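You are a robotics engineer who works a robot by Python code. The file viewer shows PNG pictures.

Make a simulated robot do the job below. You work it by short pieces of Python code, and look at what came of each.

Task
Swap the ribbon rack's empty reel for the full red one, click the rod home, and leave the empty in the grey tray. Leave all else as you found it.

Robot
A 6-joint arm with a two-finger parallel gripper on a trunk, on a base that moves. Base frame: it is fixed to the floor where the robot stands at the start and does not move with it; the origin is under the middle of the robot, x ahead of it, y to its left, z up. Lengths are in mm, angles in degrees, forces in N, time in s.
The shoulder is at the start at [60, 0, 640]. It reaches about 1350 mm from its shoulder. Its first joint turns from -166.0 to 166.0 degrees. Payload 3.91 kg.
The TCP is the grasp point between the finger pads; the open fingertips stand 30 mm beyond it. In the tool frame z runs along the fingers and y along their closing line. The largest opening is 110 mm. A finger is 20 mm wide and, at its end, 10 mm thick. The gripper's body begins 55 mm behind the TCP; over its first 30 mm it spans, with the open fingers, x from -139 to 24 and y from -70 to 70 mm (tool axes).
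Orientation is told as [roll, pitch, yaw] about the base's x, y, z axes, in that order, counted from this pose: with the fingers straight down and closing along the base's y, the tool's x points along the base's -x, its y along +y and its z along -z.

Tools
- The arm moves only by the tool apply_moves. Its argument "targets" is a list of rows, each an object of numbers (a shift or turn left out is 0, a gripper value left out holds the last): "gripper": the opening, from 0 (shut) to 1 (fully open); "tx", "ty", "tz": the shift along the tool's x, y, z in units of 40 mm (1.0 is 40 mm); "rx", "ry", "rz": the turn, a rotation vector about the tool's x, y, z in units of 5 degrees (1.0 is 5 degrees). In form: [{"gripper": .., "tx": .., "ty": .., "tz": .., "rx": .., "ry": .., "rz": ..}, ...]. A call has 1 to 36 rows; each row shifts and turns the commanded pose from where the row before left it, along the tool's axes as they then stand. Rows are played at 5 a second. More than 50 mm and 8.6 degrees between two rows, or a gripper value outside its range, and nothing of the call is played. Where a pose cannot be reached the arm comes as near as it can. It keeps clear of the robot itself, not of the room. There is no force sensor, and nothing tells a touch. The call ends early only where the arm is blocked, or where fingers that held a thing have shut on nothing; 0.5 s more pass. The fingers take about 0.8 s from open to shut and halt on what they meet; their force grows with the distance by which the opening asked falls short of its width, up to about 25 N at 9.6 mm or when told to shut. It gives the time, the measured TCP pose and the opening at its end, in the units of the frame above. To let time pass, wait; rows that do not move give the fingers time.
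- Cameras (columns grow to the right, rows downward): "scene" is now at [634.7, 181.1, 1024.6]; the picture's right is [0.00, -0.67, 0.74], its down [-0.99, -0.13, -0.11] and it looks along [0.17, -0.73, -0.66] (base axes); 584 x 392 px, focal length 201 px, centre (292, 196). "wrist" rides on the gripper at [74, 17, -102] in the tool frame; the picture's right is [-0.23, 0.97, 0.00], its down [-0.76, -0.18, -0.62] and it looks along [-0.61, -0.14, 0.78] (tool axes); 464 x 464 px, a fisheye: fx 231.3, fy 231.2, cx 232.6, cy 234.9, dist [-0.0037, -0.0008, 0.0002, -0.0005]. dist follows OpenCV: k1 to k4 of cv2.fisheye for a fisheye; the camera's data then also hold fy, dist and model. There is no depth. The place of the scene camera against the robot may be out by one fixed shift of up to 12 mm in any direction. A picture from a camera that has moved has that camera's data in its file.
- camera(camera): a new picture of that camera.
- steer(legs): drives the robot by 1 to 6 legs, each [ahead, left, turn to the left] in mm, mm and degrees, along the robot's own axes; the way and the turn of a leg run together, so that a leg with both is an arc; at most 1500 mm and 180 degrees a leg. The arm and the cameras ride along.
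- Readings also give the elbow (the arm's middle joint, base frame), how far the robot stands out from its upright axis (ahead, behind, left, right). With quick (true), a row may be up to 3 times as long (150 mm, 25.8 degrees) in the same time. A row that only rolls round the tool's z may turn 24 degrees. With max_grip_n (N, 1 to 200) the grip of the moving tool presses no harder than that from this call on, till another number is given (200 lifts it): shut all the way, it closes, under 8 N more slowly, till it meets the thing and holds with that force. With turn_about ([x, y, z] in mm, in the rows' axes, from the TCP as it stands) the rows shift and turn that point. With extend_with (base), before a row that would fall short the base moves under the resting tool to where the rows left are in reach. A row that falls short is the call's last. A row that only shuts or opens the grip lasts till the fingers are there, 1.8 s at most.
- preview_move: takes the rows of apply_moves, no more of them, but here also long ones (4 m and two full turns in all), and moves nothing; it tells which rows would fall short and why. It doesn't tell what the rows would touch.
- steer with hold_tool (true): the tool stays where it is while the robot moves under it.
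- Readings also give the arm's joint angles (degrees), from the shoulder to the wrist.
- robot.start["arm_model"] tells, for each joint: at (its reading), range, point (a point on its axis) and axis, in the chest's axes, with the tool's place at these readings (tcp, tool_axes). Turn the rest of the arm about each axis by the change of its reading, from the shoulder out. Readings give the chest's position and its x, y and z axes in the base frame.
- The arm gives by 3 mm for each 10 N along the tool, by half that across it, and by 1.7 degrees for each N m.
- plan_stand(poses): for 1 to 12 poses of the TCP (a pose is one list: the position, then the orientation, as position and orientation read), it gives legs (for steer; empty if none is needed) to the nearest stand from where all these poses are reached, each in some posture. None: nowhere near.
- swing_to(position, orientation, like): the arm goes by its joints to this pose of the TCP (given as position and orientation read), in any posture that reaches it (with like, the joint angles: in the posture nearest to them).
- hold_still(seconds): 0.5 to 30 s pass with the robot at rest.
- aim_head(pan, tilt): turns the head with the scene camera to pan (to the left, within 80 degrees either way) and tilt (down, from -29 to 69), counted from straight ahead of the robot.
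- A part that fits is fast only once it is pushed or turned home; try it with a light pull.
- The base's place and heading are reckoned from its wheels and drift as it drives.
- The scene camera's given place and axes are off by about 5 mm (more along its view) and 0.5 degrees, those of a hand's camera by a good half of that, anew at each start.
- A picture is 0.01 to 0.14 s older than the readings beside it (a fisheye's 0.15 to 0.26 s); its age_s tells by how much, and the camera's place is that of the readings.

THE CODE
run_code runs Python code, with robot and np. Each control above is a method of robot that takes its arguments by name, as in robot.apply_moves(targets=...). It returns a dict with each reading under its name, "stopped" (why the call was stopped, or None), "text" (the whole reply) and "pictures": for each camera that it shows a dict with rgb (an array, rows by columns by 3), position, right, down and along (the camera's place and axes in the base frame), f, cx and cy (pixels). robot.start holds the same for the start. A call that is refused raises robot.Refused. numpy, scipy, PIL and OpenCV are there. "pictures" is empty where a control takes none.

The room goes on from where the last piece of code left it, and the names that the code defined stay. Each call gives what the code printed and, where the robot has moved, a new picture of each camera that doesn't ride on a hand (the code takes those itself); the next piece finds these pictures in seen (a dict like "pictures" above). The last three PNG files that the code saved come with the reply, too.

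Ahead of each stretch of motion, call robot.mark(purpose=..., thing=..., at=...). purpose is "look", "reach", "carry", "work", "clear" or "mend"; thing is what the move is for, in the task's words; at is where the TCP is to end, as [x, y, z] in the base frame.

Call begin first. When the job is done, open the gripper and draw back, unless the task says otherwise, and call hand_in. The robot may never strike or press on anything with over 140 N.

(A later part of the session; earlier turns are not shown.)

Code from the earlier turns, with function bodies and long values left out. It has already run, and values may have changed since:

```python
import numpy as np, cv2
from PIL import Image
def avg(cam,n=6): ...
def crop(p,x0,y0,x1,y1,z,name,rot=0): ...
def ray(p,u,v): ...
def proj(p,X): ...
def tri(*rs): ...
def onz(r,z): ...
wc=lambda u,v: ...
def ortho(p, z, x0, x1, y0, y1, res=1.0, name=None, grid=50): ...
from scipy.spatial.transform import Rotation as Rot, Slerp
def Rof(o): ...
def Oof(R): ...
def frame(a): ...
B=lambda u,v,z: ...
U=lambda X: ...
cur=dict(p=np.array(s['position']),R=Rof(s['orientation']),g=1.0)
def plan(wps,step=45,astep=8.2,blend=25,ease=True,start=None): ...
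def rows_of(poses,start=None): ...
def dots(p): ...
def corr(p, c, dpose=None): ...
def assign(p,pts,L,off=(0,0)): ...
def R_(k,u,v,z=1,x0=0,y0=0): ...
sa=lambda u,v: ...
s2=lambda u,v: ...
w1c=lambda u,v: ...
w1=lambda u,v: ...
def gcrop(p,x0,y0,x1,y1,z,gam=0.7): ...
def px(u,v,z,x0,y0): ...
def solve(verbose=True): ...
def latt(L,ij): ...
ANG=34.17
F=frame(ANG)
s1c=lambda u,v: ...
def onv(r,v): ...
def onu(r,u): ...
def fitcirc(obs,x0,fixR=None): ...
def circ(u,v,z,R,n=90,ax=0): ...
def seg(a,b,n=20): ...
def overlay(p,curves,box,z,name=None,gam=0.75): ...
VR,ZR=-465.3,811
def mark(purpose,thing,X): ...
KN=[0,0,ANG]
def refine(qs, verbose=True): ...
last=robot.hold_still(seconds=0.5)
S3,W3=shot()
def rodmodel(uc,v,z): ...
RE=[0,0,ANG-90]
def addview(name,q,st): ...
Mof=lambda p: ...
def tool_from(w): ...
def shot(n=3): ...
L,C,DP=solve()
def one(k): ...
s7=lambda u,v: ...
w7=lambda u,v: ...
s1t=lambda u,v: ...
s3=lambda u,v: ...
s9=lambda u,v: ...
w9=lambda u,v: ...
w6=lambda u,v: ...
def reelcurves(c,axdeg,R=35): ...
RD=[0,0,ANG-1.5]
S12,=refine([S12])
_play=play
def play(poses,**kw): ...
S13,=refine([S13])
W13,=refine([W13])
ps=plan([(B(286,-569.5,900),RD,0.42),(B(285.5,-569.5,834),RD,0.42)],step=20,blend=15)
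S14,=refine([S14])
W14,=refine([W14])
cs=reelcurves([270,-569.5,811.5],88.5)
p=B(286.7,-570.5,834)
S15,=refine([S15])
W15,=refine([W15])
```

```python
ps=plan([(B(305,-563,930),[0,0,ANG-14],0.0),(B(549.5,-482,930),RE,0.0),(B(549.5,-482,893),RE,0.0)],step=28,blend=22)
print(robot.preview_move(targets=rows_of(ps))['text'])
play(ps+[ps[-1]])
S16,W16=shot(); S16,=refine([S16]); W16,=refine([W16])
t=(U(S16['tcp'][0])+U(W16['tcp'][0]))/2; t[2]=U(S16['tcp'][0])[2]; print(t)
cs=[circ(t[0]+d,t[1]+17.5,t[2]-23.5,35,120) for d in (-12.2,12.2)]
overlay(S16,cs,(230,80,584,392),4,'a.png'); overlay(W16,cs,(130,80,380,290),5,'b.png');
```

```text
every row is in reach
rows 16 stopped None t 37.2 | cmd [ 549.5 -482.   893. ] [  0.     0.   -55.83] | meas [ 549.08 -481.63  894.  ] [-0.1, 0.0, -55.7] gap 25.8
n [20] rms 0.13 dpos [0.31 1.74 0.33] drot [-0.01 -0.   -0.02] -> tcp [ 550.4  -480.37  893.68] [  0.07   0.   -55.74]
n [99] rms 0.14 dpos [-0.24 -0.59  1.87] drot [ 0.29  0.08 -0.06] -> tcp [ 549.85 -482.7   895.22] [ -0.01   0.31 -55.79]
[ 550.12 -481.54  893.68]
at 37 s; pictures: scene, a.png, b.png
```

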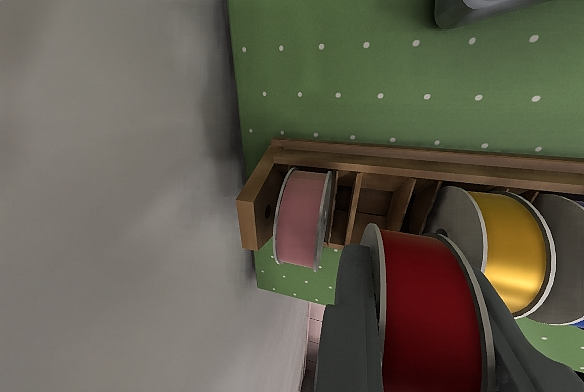

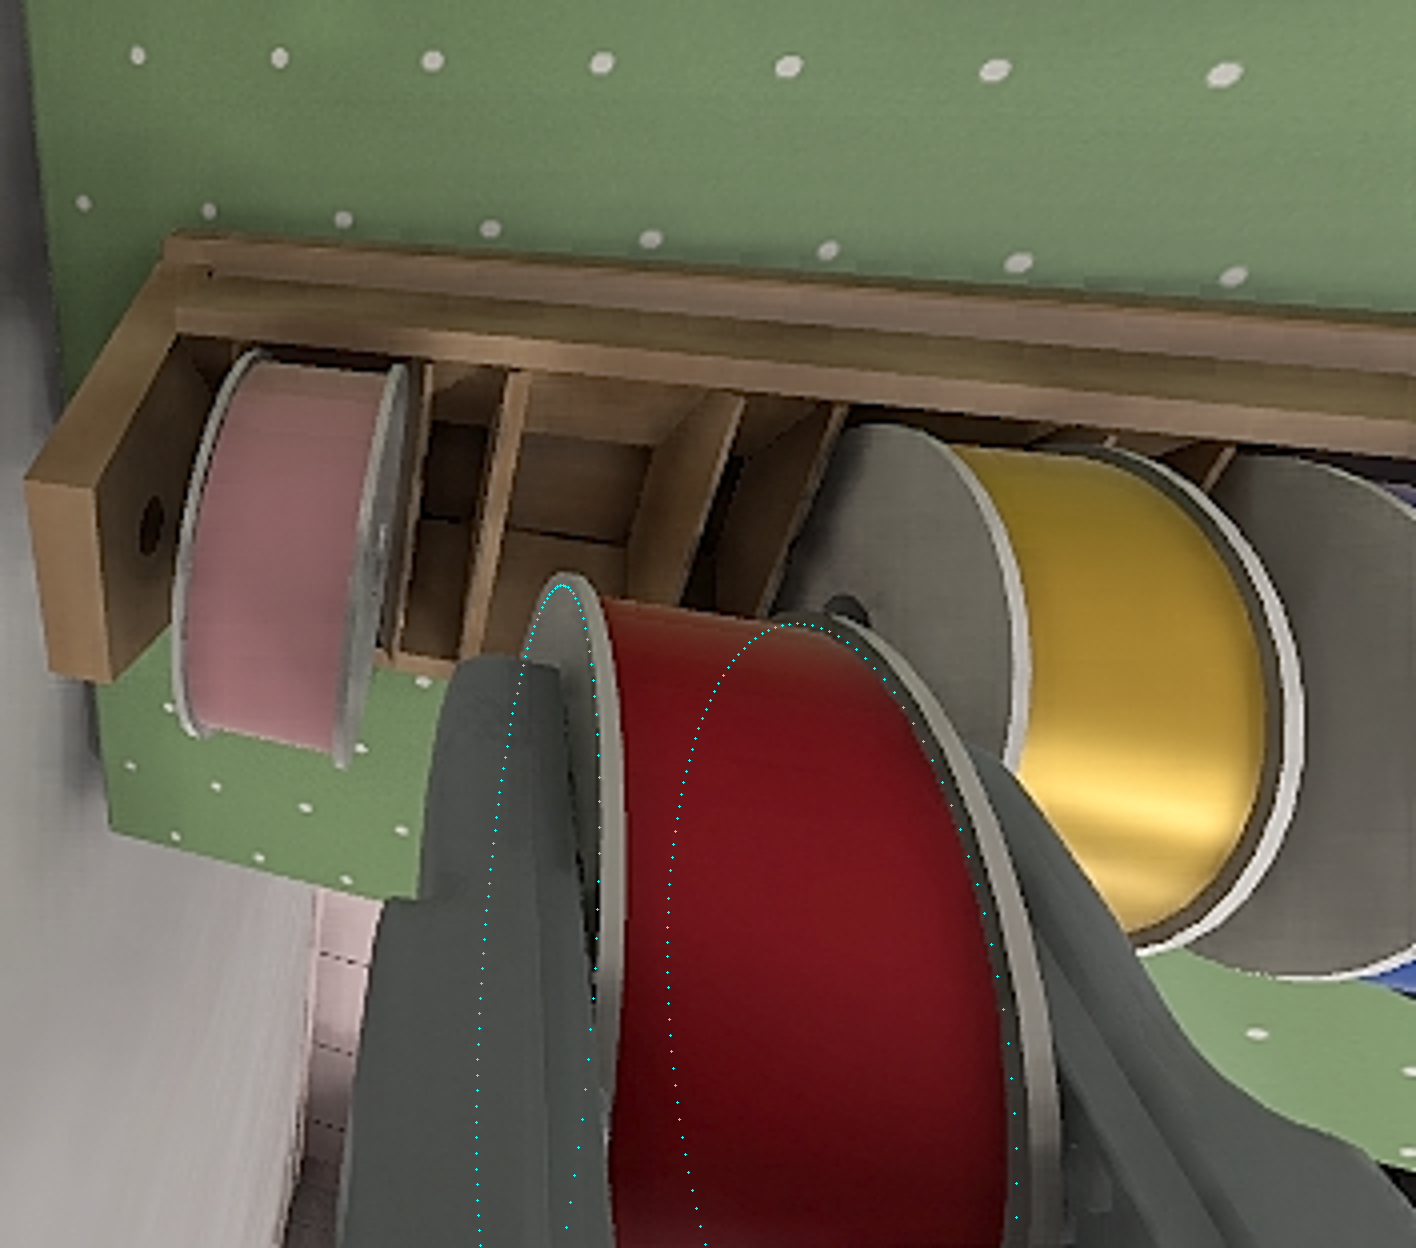

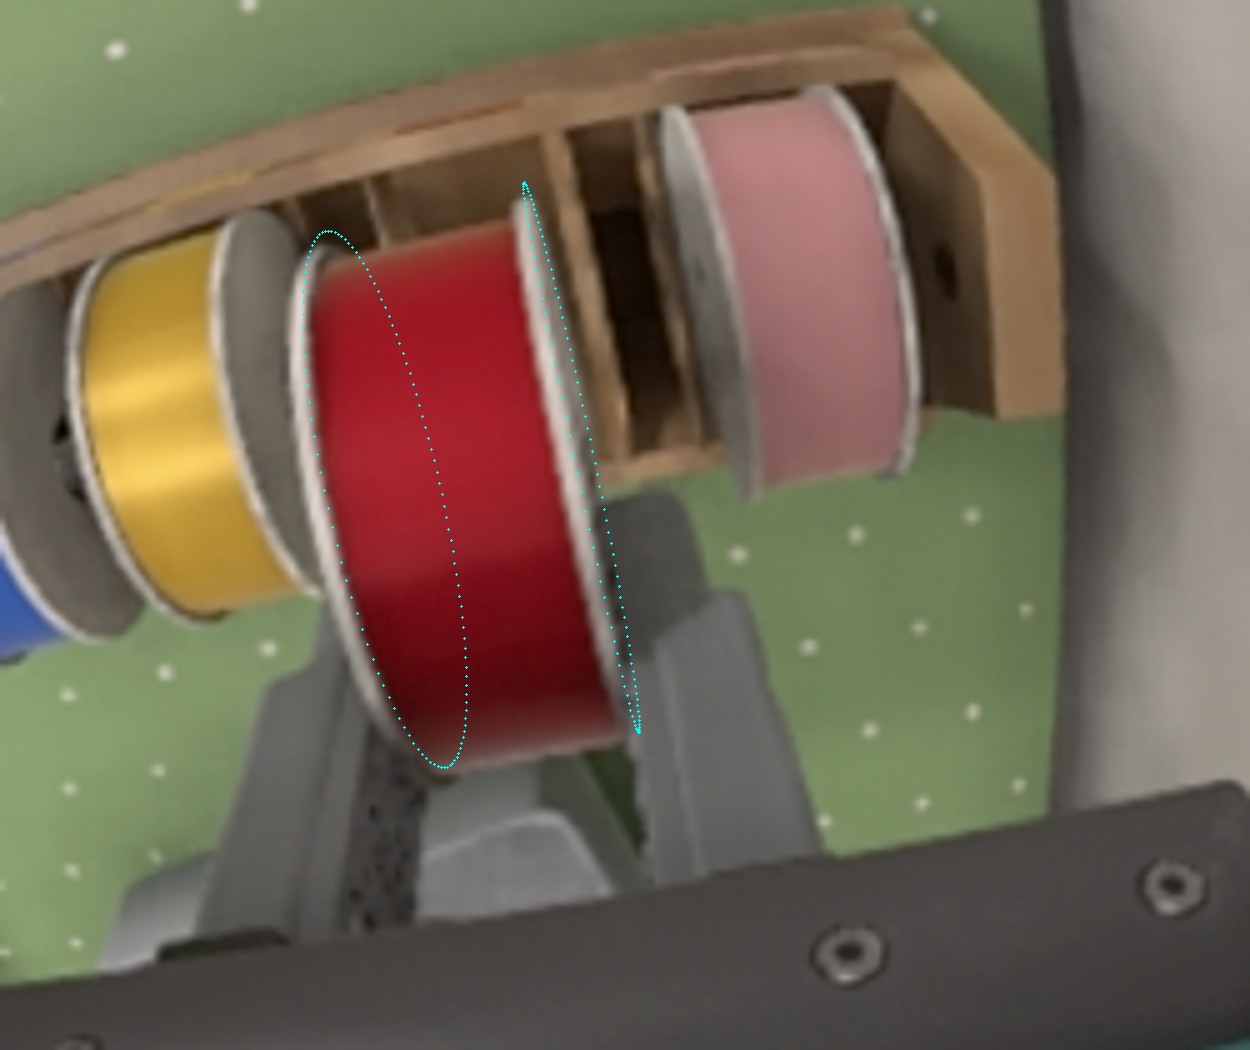

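```python
ps=[(B(550.7,-482,z),Rof(RE),0.0) for z in (885,872,858,847,840,835.5,833,833)]
play(ps)
S17,W17=shot(); S17,=refine([S17]); W17,=refine([W17])
cs=[circ(uc+d,VR,810.5,35,160) for uc in (550.6,598.8) for d in (-12.2,12.2)]
overlay(S17,cs,(150,80,584,392),3,'a.png'); overlay(W17,cs,(110,70,400,290),5,'b.png');
```

```text
rows 8 stopped None t 38.9 | cmd [ 550.7 -482.   833. ] [  0.     0.   -55.83] | meas [ 548.49 -481.96  834.7 ] [-0.1, 0.1, -55.7] gap 25.8
n [12] rms 0.17 dpos [0.38 1.84 0.3 ] drot [-0.05 -0.07 -0.04] -> tcp [ 550.42 -480.45  834.68] [  0.14   0.02 -55.68]
n [53] rms 0.16 dpos [1.48 0.05 1.94] drot [ 0.18  0.04 -0.09] -> tcp [ 551.52 -482.24  836.32] [  0.04   0.25 -55.73]
at 39 s; pictures: scene, a.png, b.png
```

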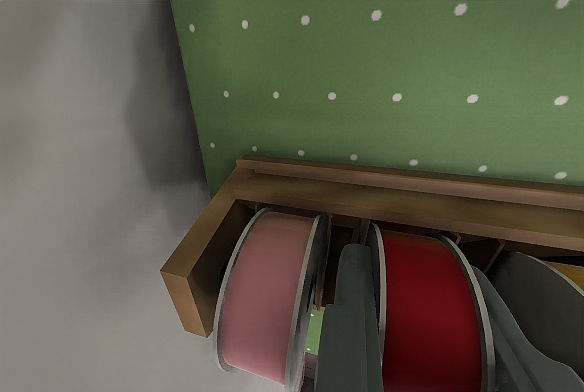

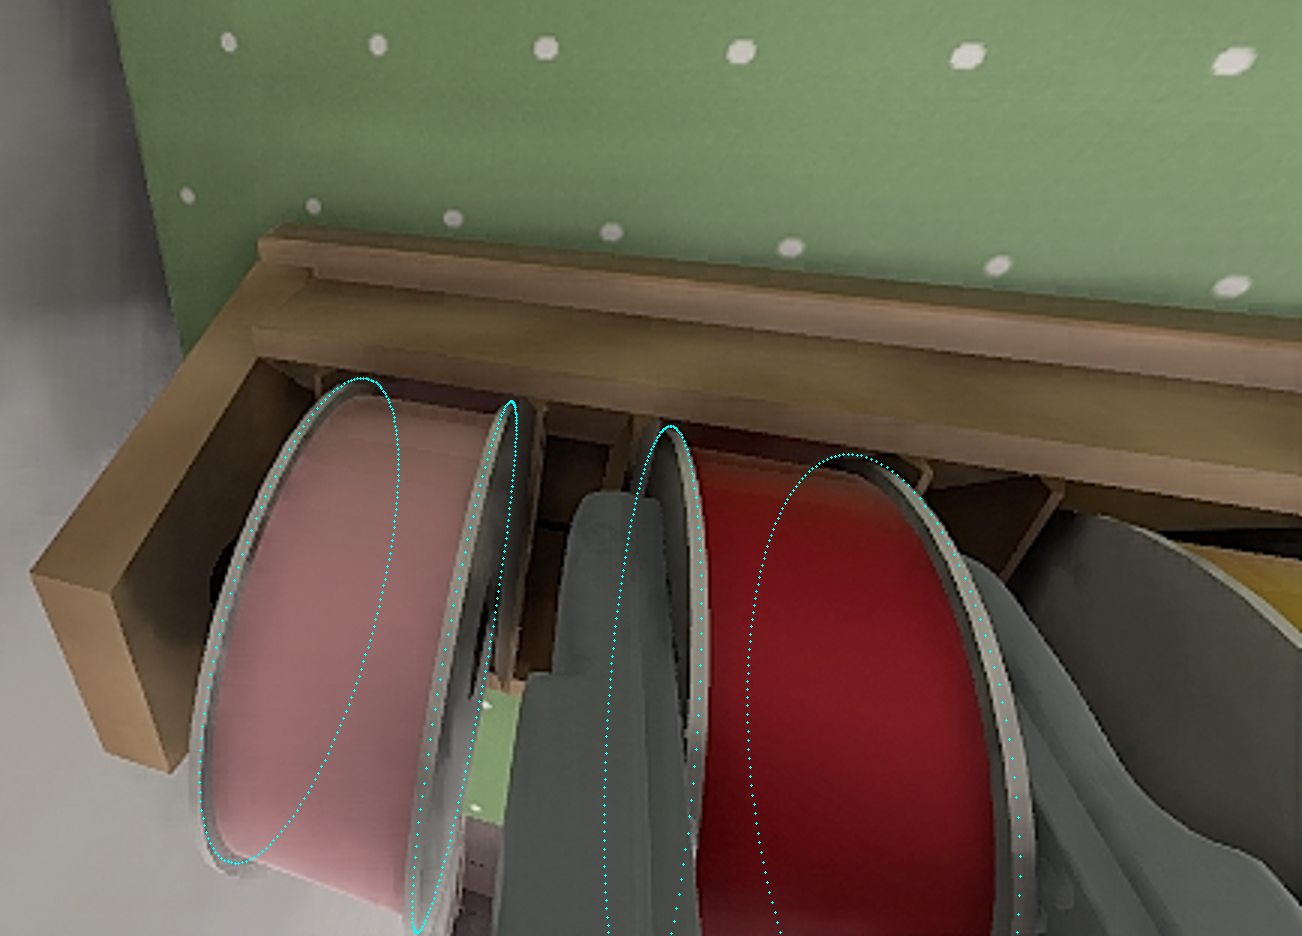

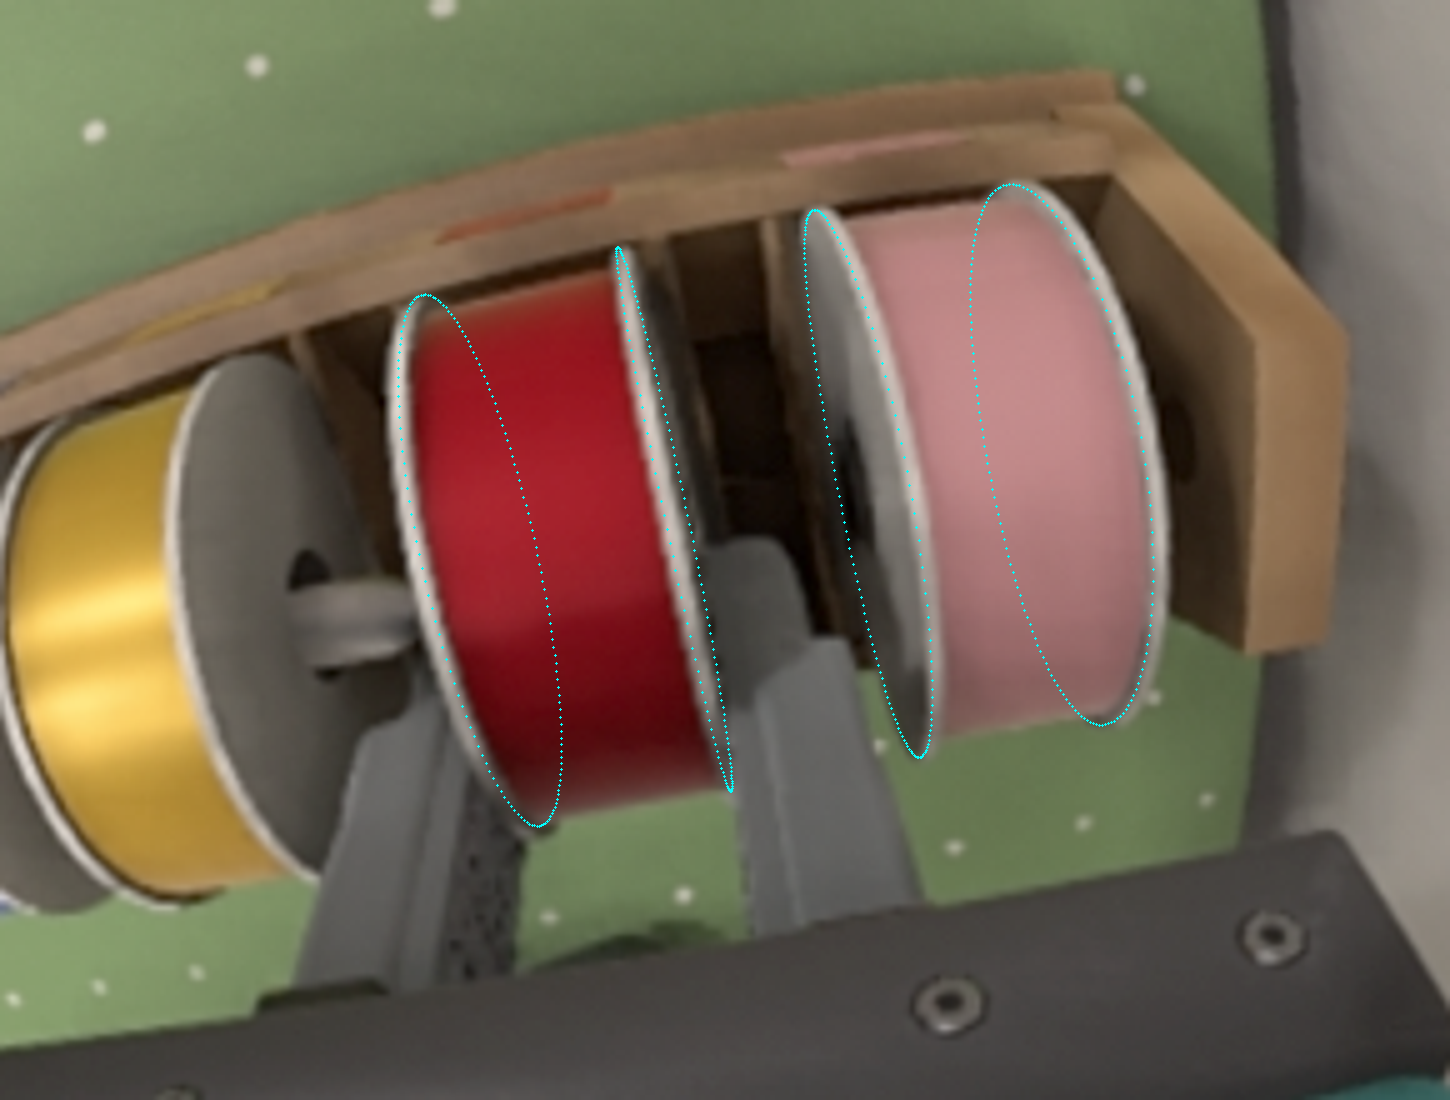

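```python
mark('clear','full red reel',B(550,-482,897))
play([(cur['p'],cur['R'],0.30)])
if 30<last['finger_gap']<38:
    play([(B(550.5,-482,z),Rof(RE),0.30) for z in (839,852,870,886,897)])
S18,W18=shot(); S18,=refine([S18]); W18,=refine([W18])
overlay(S18,cs,(200,80,584,350),4,'a.png')
X,e=tri(ray(S14,*px(389,470,2,0,0)),ray(W14,*px(1077,450,4,100,50)),ray(S13,*px(214,478,4,230,80)),ray(W13,*px(873,103,5,130,80))); print(U(X),e)
KC=U(X); cs2=rodmodel(*KC)
a=overlay(S14,cs2,(130,150,260,280),6); b=overlay(W14,cs2,(305,110,435,240),6); Image.fromarray(np.hstack([a,b])).save('b.png')
```

```text
rows 1 stopped None t 39.7 | cmd [ 550.7 -482.   833. ] [  0.     0.   -55.83] | meas [ 549.   -480.85  833.2 ] [-0.1, 0.1, -55.7] gap 32.6
rows 5 stopped None t 41.2 | cmd [ 550.5 -482.   897. ] [  0.     0.   -55.83] | meas [ 550.67 -480.53  898.3 ] [-0.1, 0.1, -55.7] gap 32.6
n [21] rms 0.13 dpos [0.24 1.78 0.19] drot [-0.02  0.   -0.02] -> tcp [ 551.04 -479.13  897.64] [ -0.11   0.04 -55.72]
n [99] rms 0.14 dpos [ 1.88 -0.23 -1.68] drot [ 0.31 -0.11 -0.06] -> tcp [ 552.68 -481.15  895.78] [ -0.     0.37 -55.76]
[ 281.75 -466.03  801.26] [0.3, 0.5, 0.2, 0.1]
at 41 s; pictures: scene, a.png, b.png
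```

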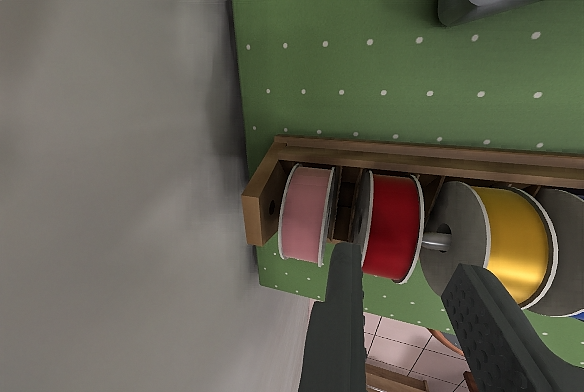

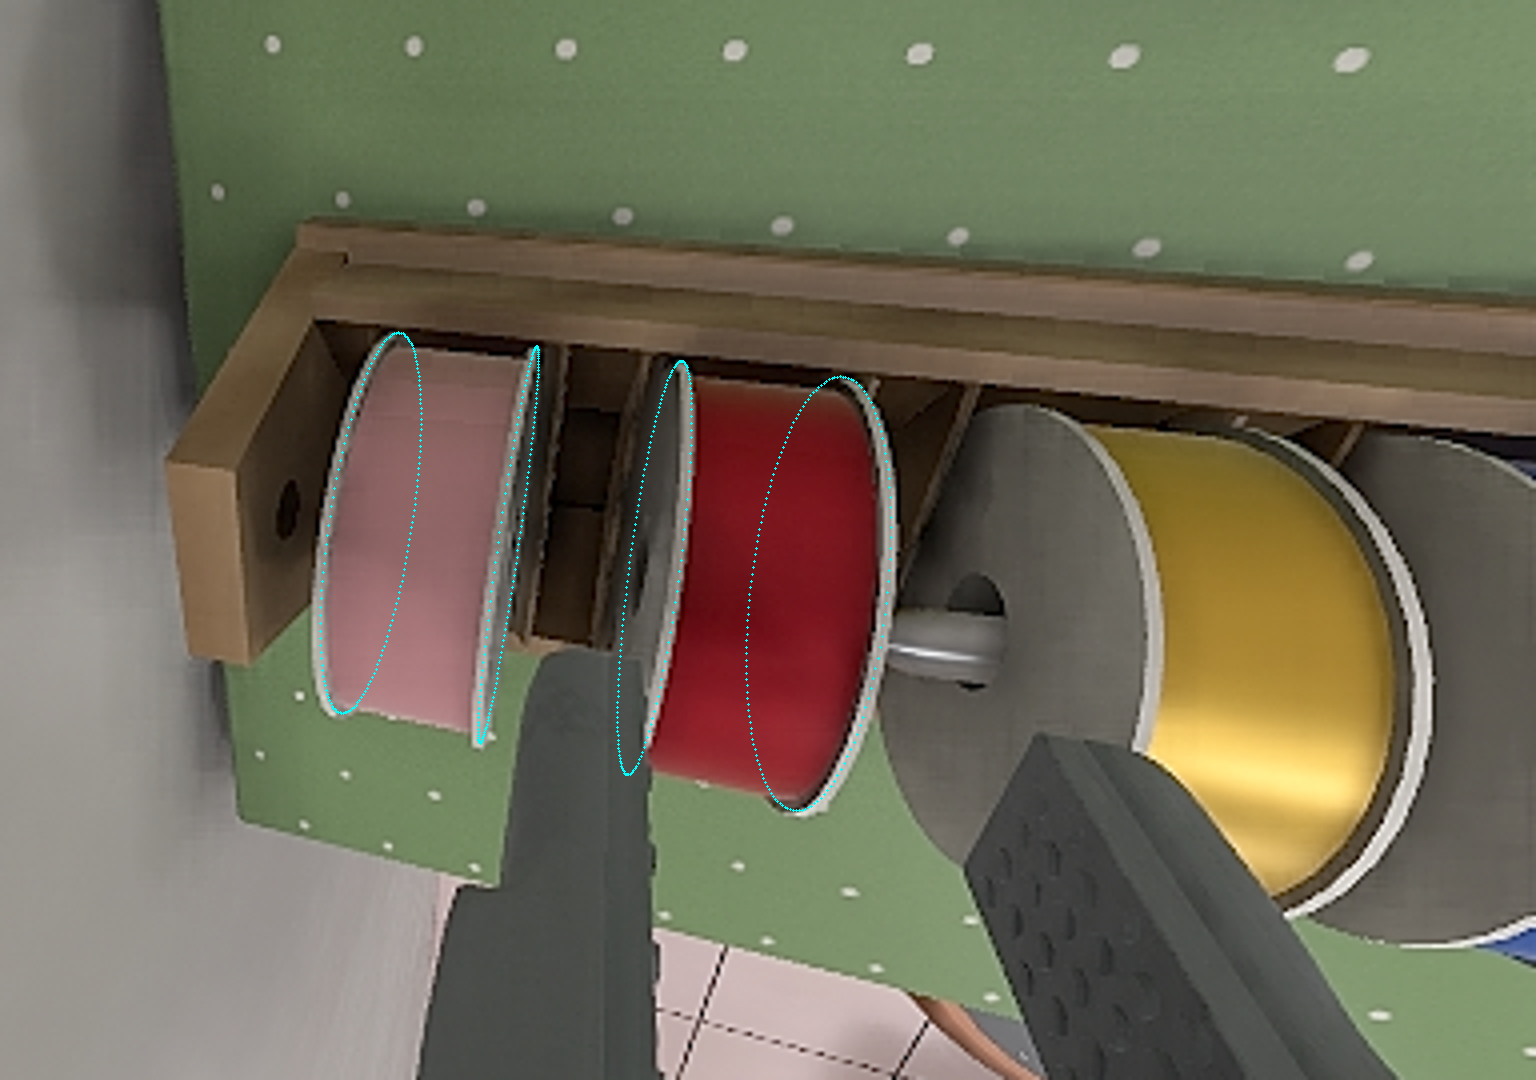

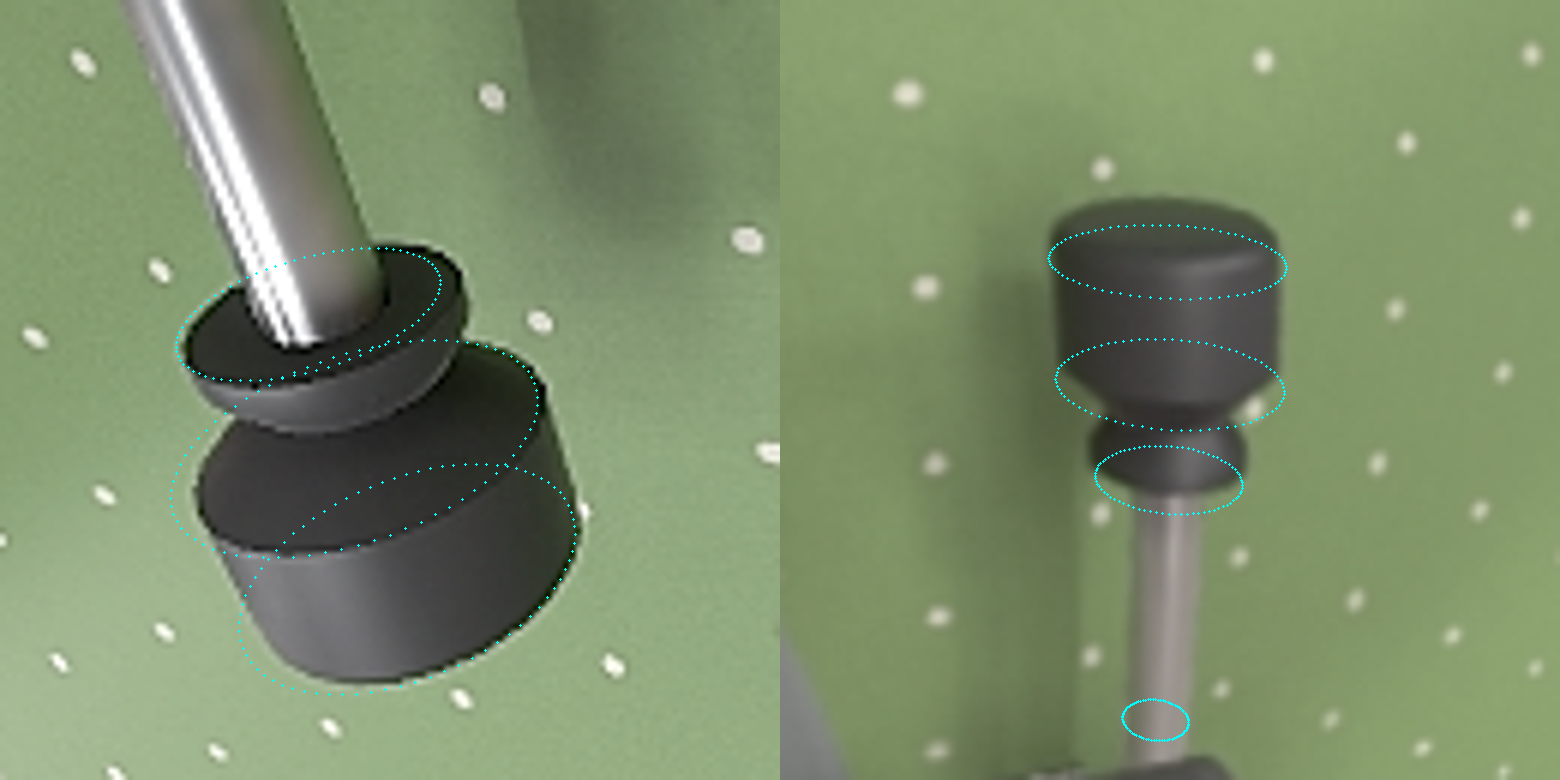

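```python
def rodpose(uk,tilt,v=VR,zk=None,off=20):
    R=Rot.from_rotvec(-np.radians(tilt)*F[:,1]).as_matrix()@Rof(KN)
    if zk is None: zk=811.5-(418-uk)*np.tan(np.radians(tilt))
    return B(uk,v,zk)-R@np.array([0,0,off]),R
pk,Rk=rodpose(280.5,5.5,-466,797.5); print(U(pk),Oof(Rk))
mark('reach','rod knob',pk)
ps=plan([(B(430,-470,905),[0,0,ANG-50],0.36),(B(285,-466,890),Oof(Rot.from_euler('z',-8,degrees=True).as_matrix()@Rk),0.43),(B(276,-466,850),Oof(Rk),0.43),(pk,Oof(Rk),0.43)],step=28,blend=25)
print(robot.preview_move(targets=rows_of(ps))['text'])
play(ps+[ps[-1]])
S19,W19=shot(); S19,=refine([S19]); W19,=refine([W19])
cs2=rodmodel(280.5,-466,798.5)
overlay(S19,cs2,(290,0,584,392),3,'a.png'); overlay(W19,cs2,(160,130,300,290),6,'b.png');
```

```text
[ 278.58 -466.    817.41] [ 0.   -5.5  34.17]
every row is in reach
rows 16 stopped None t 44.7 | cmd [ 278.58 -466.    817.41] [ 0.   -5.5  34.17] | meas [ 278.92 -465.64  818.6 ] [-0.1, -5.5, 34.1] gap 46.0
n [47] rms 0.22 dpos [-0.11 -0.72  0.18] drot [-0.01 -0.05 -0.01] -> tcp [ 279.86 -465.82  818.04] [-0.02 -5.54 34.21]
n [69] rms 0.28 dpos [ 1.31 -1.61  1.56] drot [ 0.07  0.19 -0.08] -> tcp [ 281.28 -466.71  819.43] [ 0.05 -5.31 34.13]
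at 45 s; pictures: scene, a.png, b.png
```

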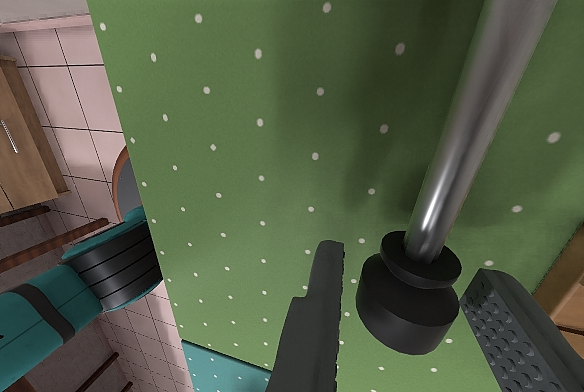

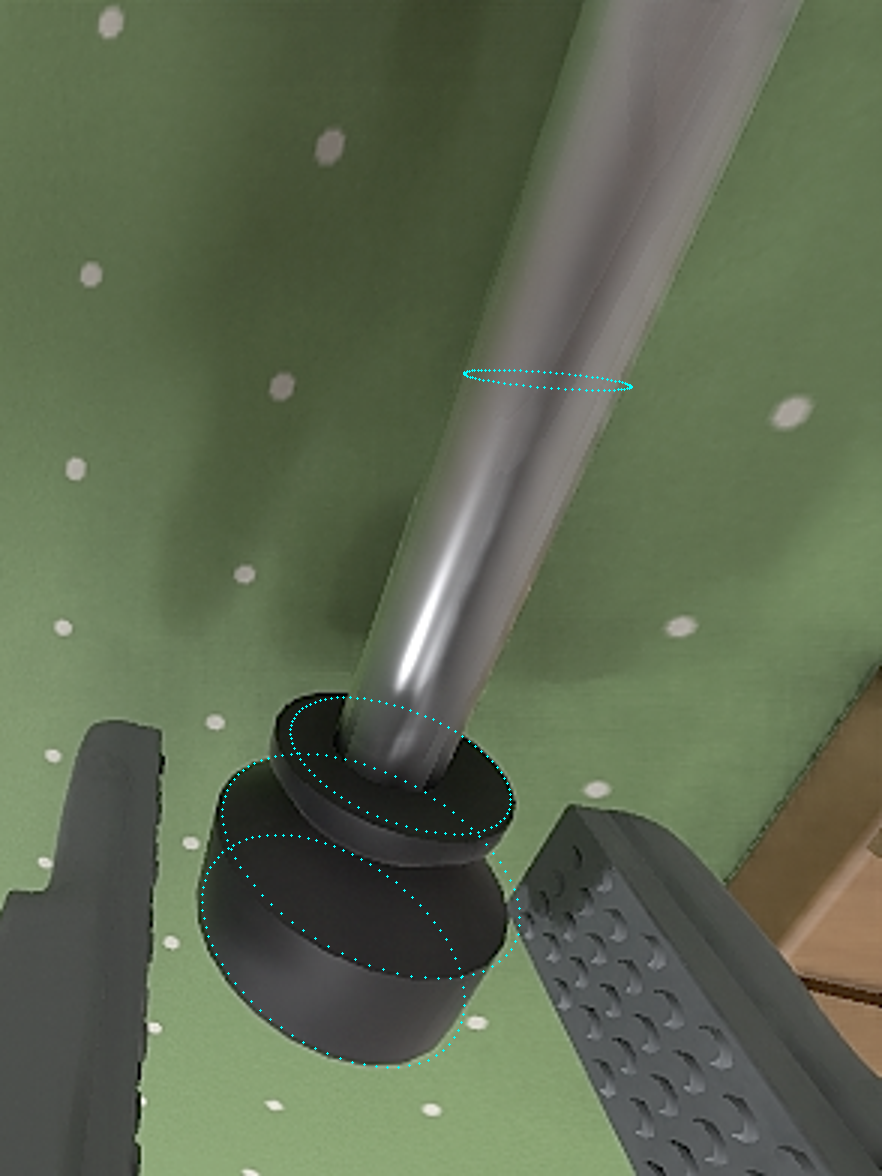

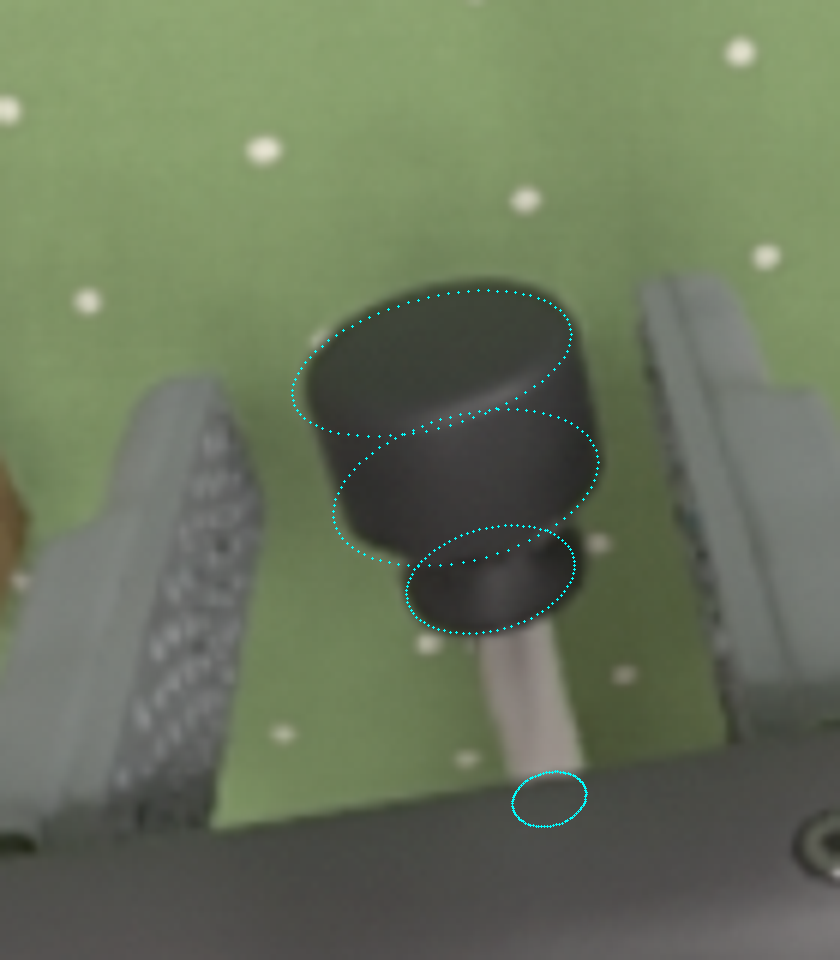

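```python
mark('work','rod',B(391,VR,831))
play([(cur['p'],cur['R'],0.0)])
if 25<last['finger_gap']<32:
    play([(*rodpose(280.5-0.5*f,5.5*(1-f),-466+0.7*f,797.5+13.5*f),0.0) for f in (0.3,0.75,1.0)])
S20,W20=shot(); S20,=refine([S20]); W20,=refine([W20])
cs2=rodmodel(280,VR,811.2)
overlay(S20,cs2,(290,0,584,392),3,'a.png');
```

```text
rows 1 stopped None t 45.7 | cmd [ 278.58 -466.    817.41] [ 0.   -5.5  34.17] | meas [ 278.73 -465.39  818.2 ] [0.2, -5.5, 34.0] gap 28.7
rows 3 stopped None t 46.9 | cmd [ 280.  -465.3  831. ] [ 0.    0.   34.17] | meas [ 279.9  -465.09  831.7 ] [0.1, 0.1, 34.2] gap 28.7
n [46] rms 0.2 dpos [ 0.22 -0.67  0.24] drot [-0.01 -0.05  0.01] -> tcp [ 282.78 -465.65  831.54] [ 0.08 -0.   34.1 ]
n [72] rms 0.27 dpos [-0.32 -0.5  -1.21] drot [-0.28 -0.13 -0.1 ] -> tcp [ 282.24 -465.47  830.1 ] [-0.19 -0.07 34.  ]
at 47 s; pictures: scene, a.png
```

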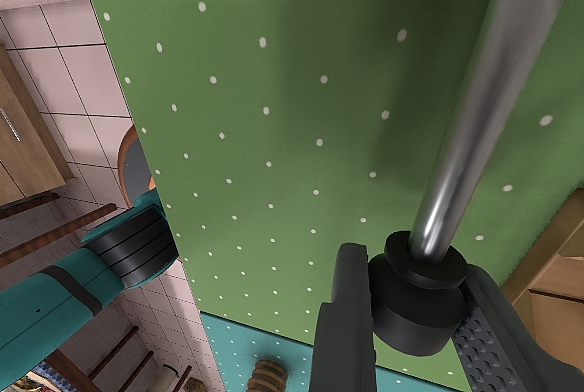

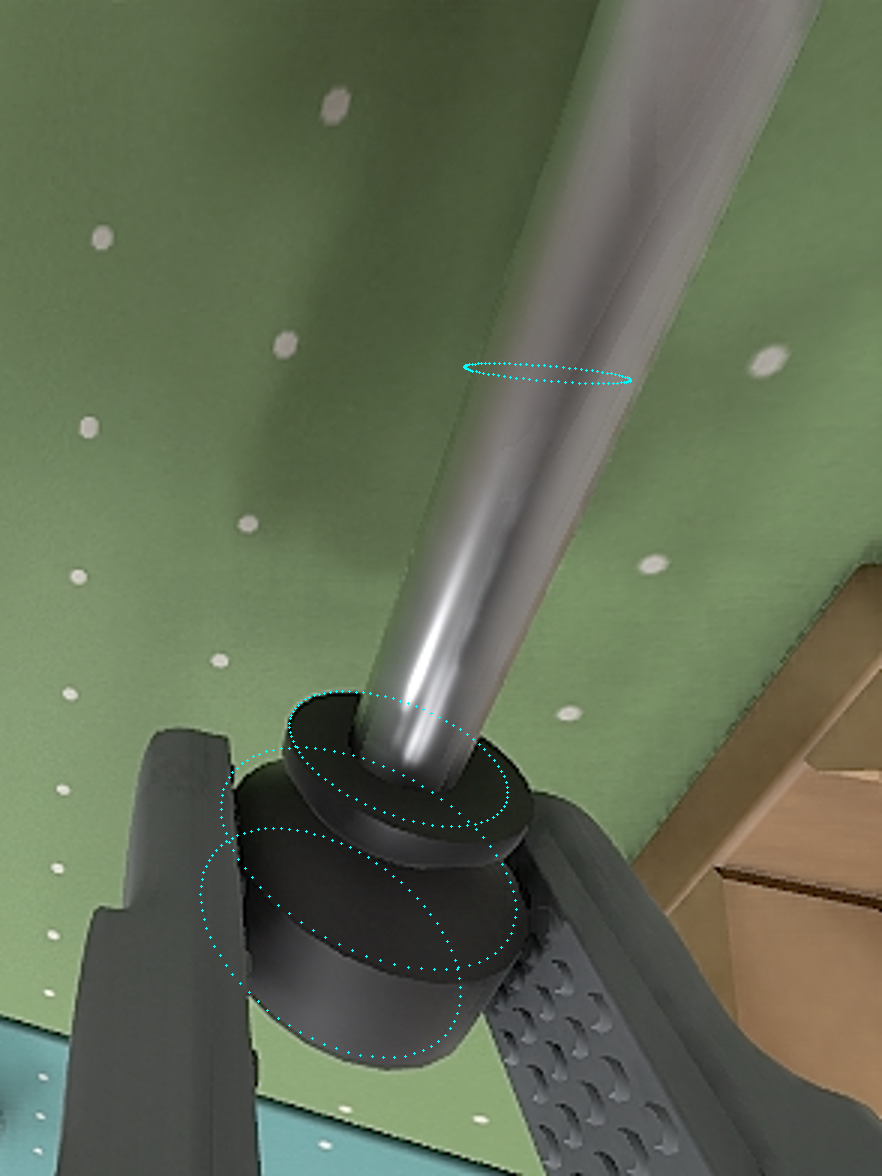

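```python
play([(B(280+d,-465.0,830.8),Rof(KN),0.0) for d in (3,8,15,25,38,50,62,74,83,88,88)])
S21,W21=shot(); S21,=refine([S21]); W21,=refine([W21])
cs2=rodmodel(367,VR,811.2)+[circ(454.8+d,VR,810.5,35,200) for d in (-12.2,12.2)]
overlay(S21,cs2,(240,0,584,392),3,'a.png'); overlay(W21,cs2,(160,130,300,290),6,'b.png');
```

```text
rows 11 stopped None t 49.3 | cmd [ 368.  -465.   830.8] [ 0.    0.   34.17] | meas [ 368.82 -464.78  831.3 ] [0.2, 0.2, 33.9] gap 28.7
n [52] rms 0.17 dpos [ 0.3  -0.73  0.21] drot [-0.03 -0.03  0.01] -> tcp [ 370.65 -464.77  830.34] [ 0.17  0.14 34.14]
n [69] rms 0.16 dpos [-1.49 -0.47 -0.31] drot [-0.07  0.24 -0.15] -> tcp [ 368.86 -464.5   829.82] [ 0.14  0.41 33.98]
at 49 s; pictures: scene, a.png, b.png
```

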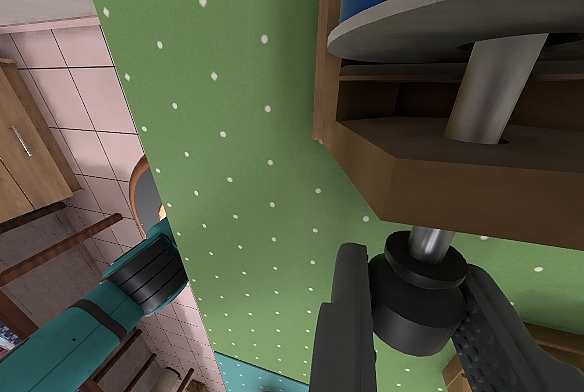

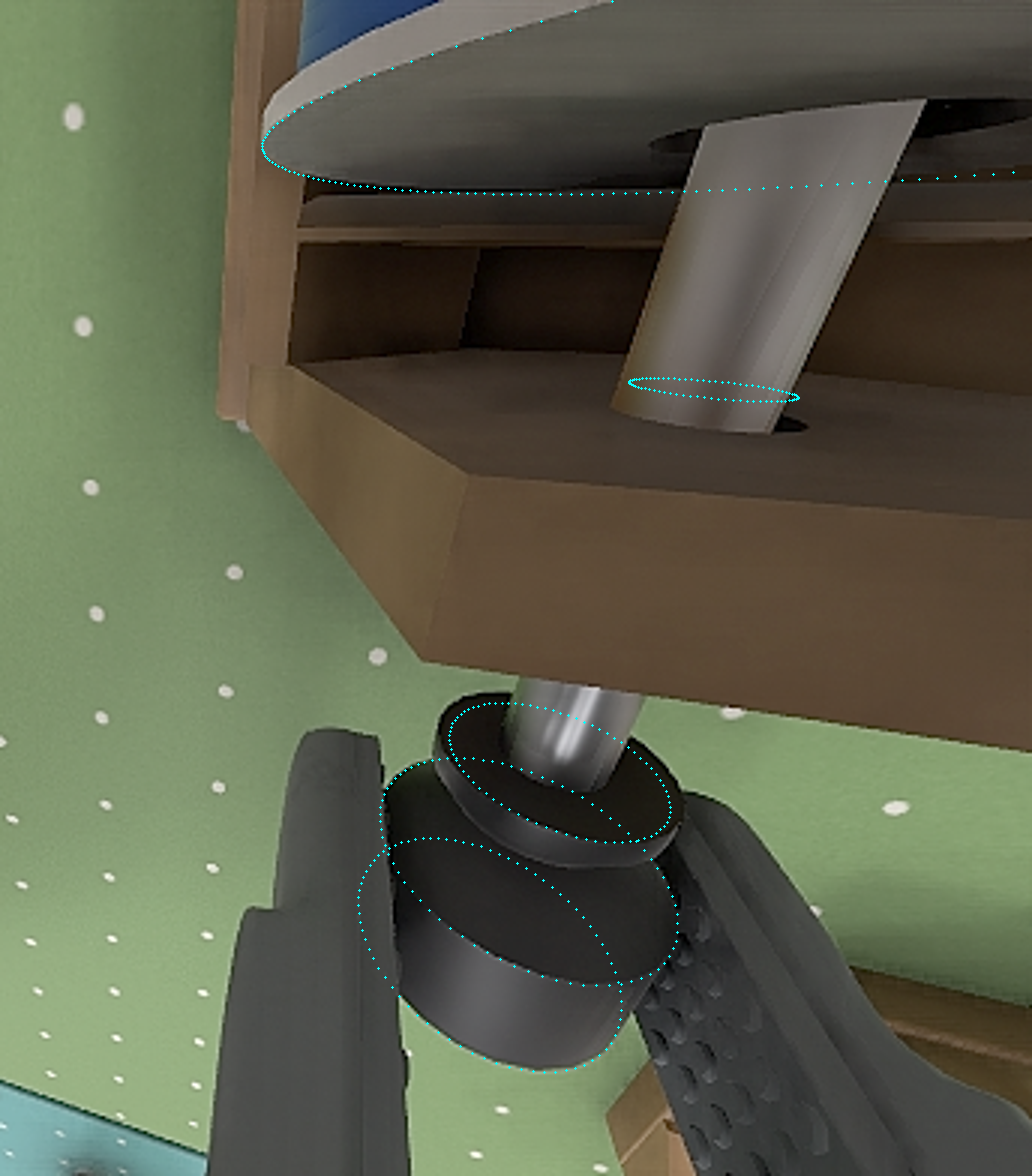

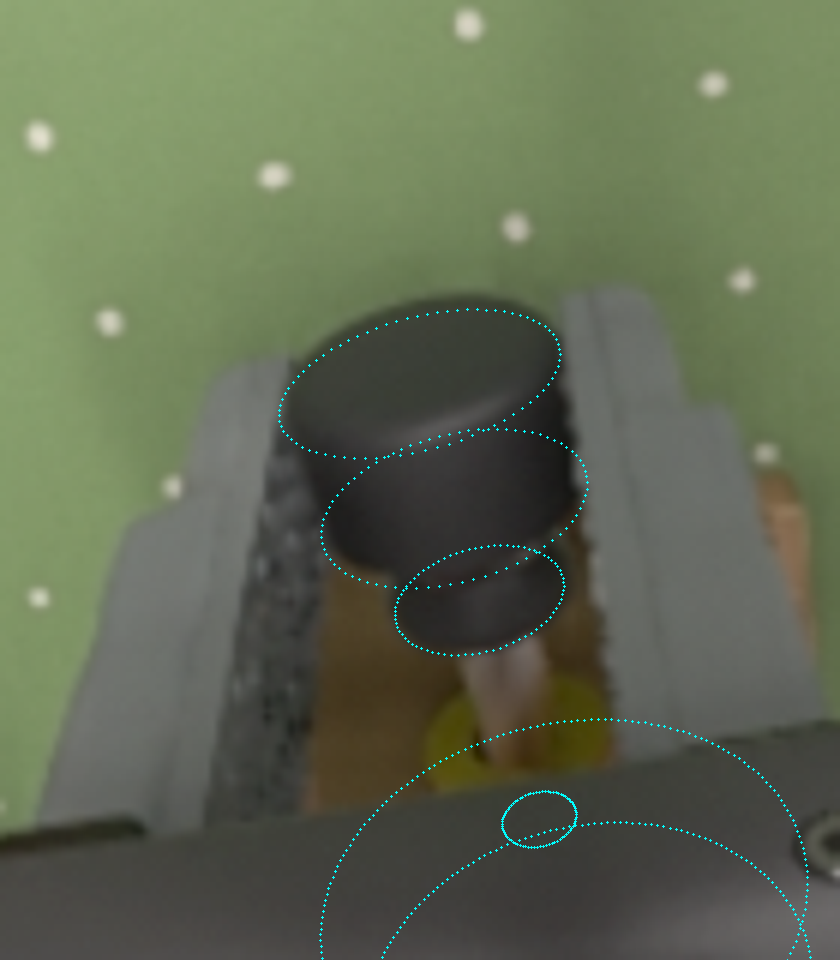

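```python
play([(B(u,-465.6,830.9),Rof(KN),0.0) for u in (371,375,379,383,387,390,392.5,392.5)])
print(last['joint angles'])
S22,W22=shot(); S22,=refine([S22]); W22,=refine([W22])
def redo(q):
    n=corr(q['raw'],C); n['raw']=q['raw']; return refine([n],False)[0]
S3n,W3n=redo(S3),redo(W3)
cs2=rodmodel(388,VR,811.2)[:3]
Image.fromarray(np.hstack([overlay(S3n,cs2,(330,170,520,380),4),overlay(S22,cs2,(330,170,520,380),4)])).save('a.png')
Image.fromarray(np.hstack([overlay(W3n,cs2,(190,165,280,270),9,gam=0.55),overlay(W22,cs2,(190,165,280,270),9,gam=0.55)])).save('b.png')
```

```text
rows 8 stopped None t 51.0 | cmd [ 392.5 -465.6  830.9] [ 0.    0.   34.17] | meas [ 387.59 -465.44  831.2 ] [0.2, 0.4, 33.9] gap 28.7
[17.5, -1.0, 0.0, 116.8, -0.2, 64.6, -51.3]
n [52] rms 0.16 dpos [ 0.32 -0.66  0.18] drot [-0.03 -0.02  0.04] -> tcp [ 390.27 -465.06  831.27] [ 0.2   0.25 33.97]
n [70] rms 0.16 dpos [ 0.97 -1.2  -1.11] drot [-0.06  0.14 -0.07] -> tcp [ 390.92 -465.61  829.98] [ 0.17  0.41 33.86]
at 51 s; pictures: scene, a.png, b.png
```

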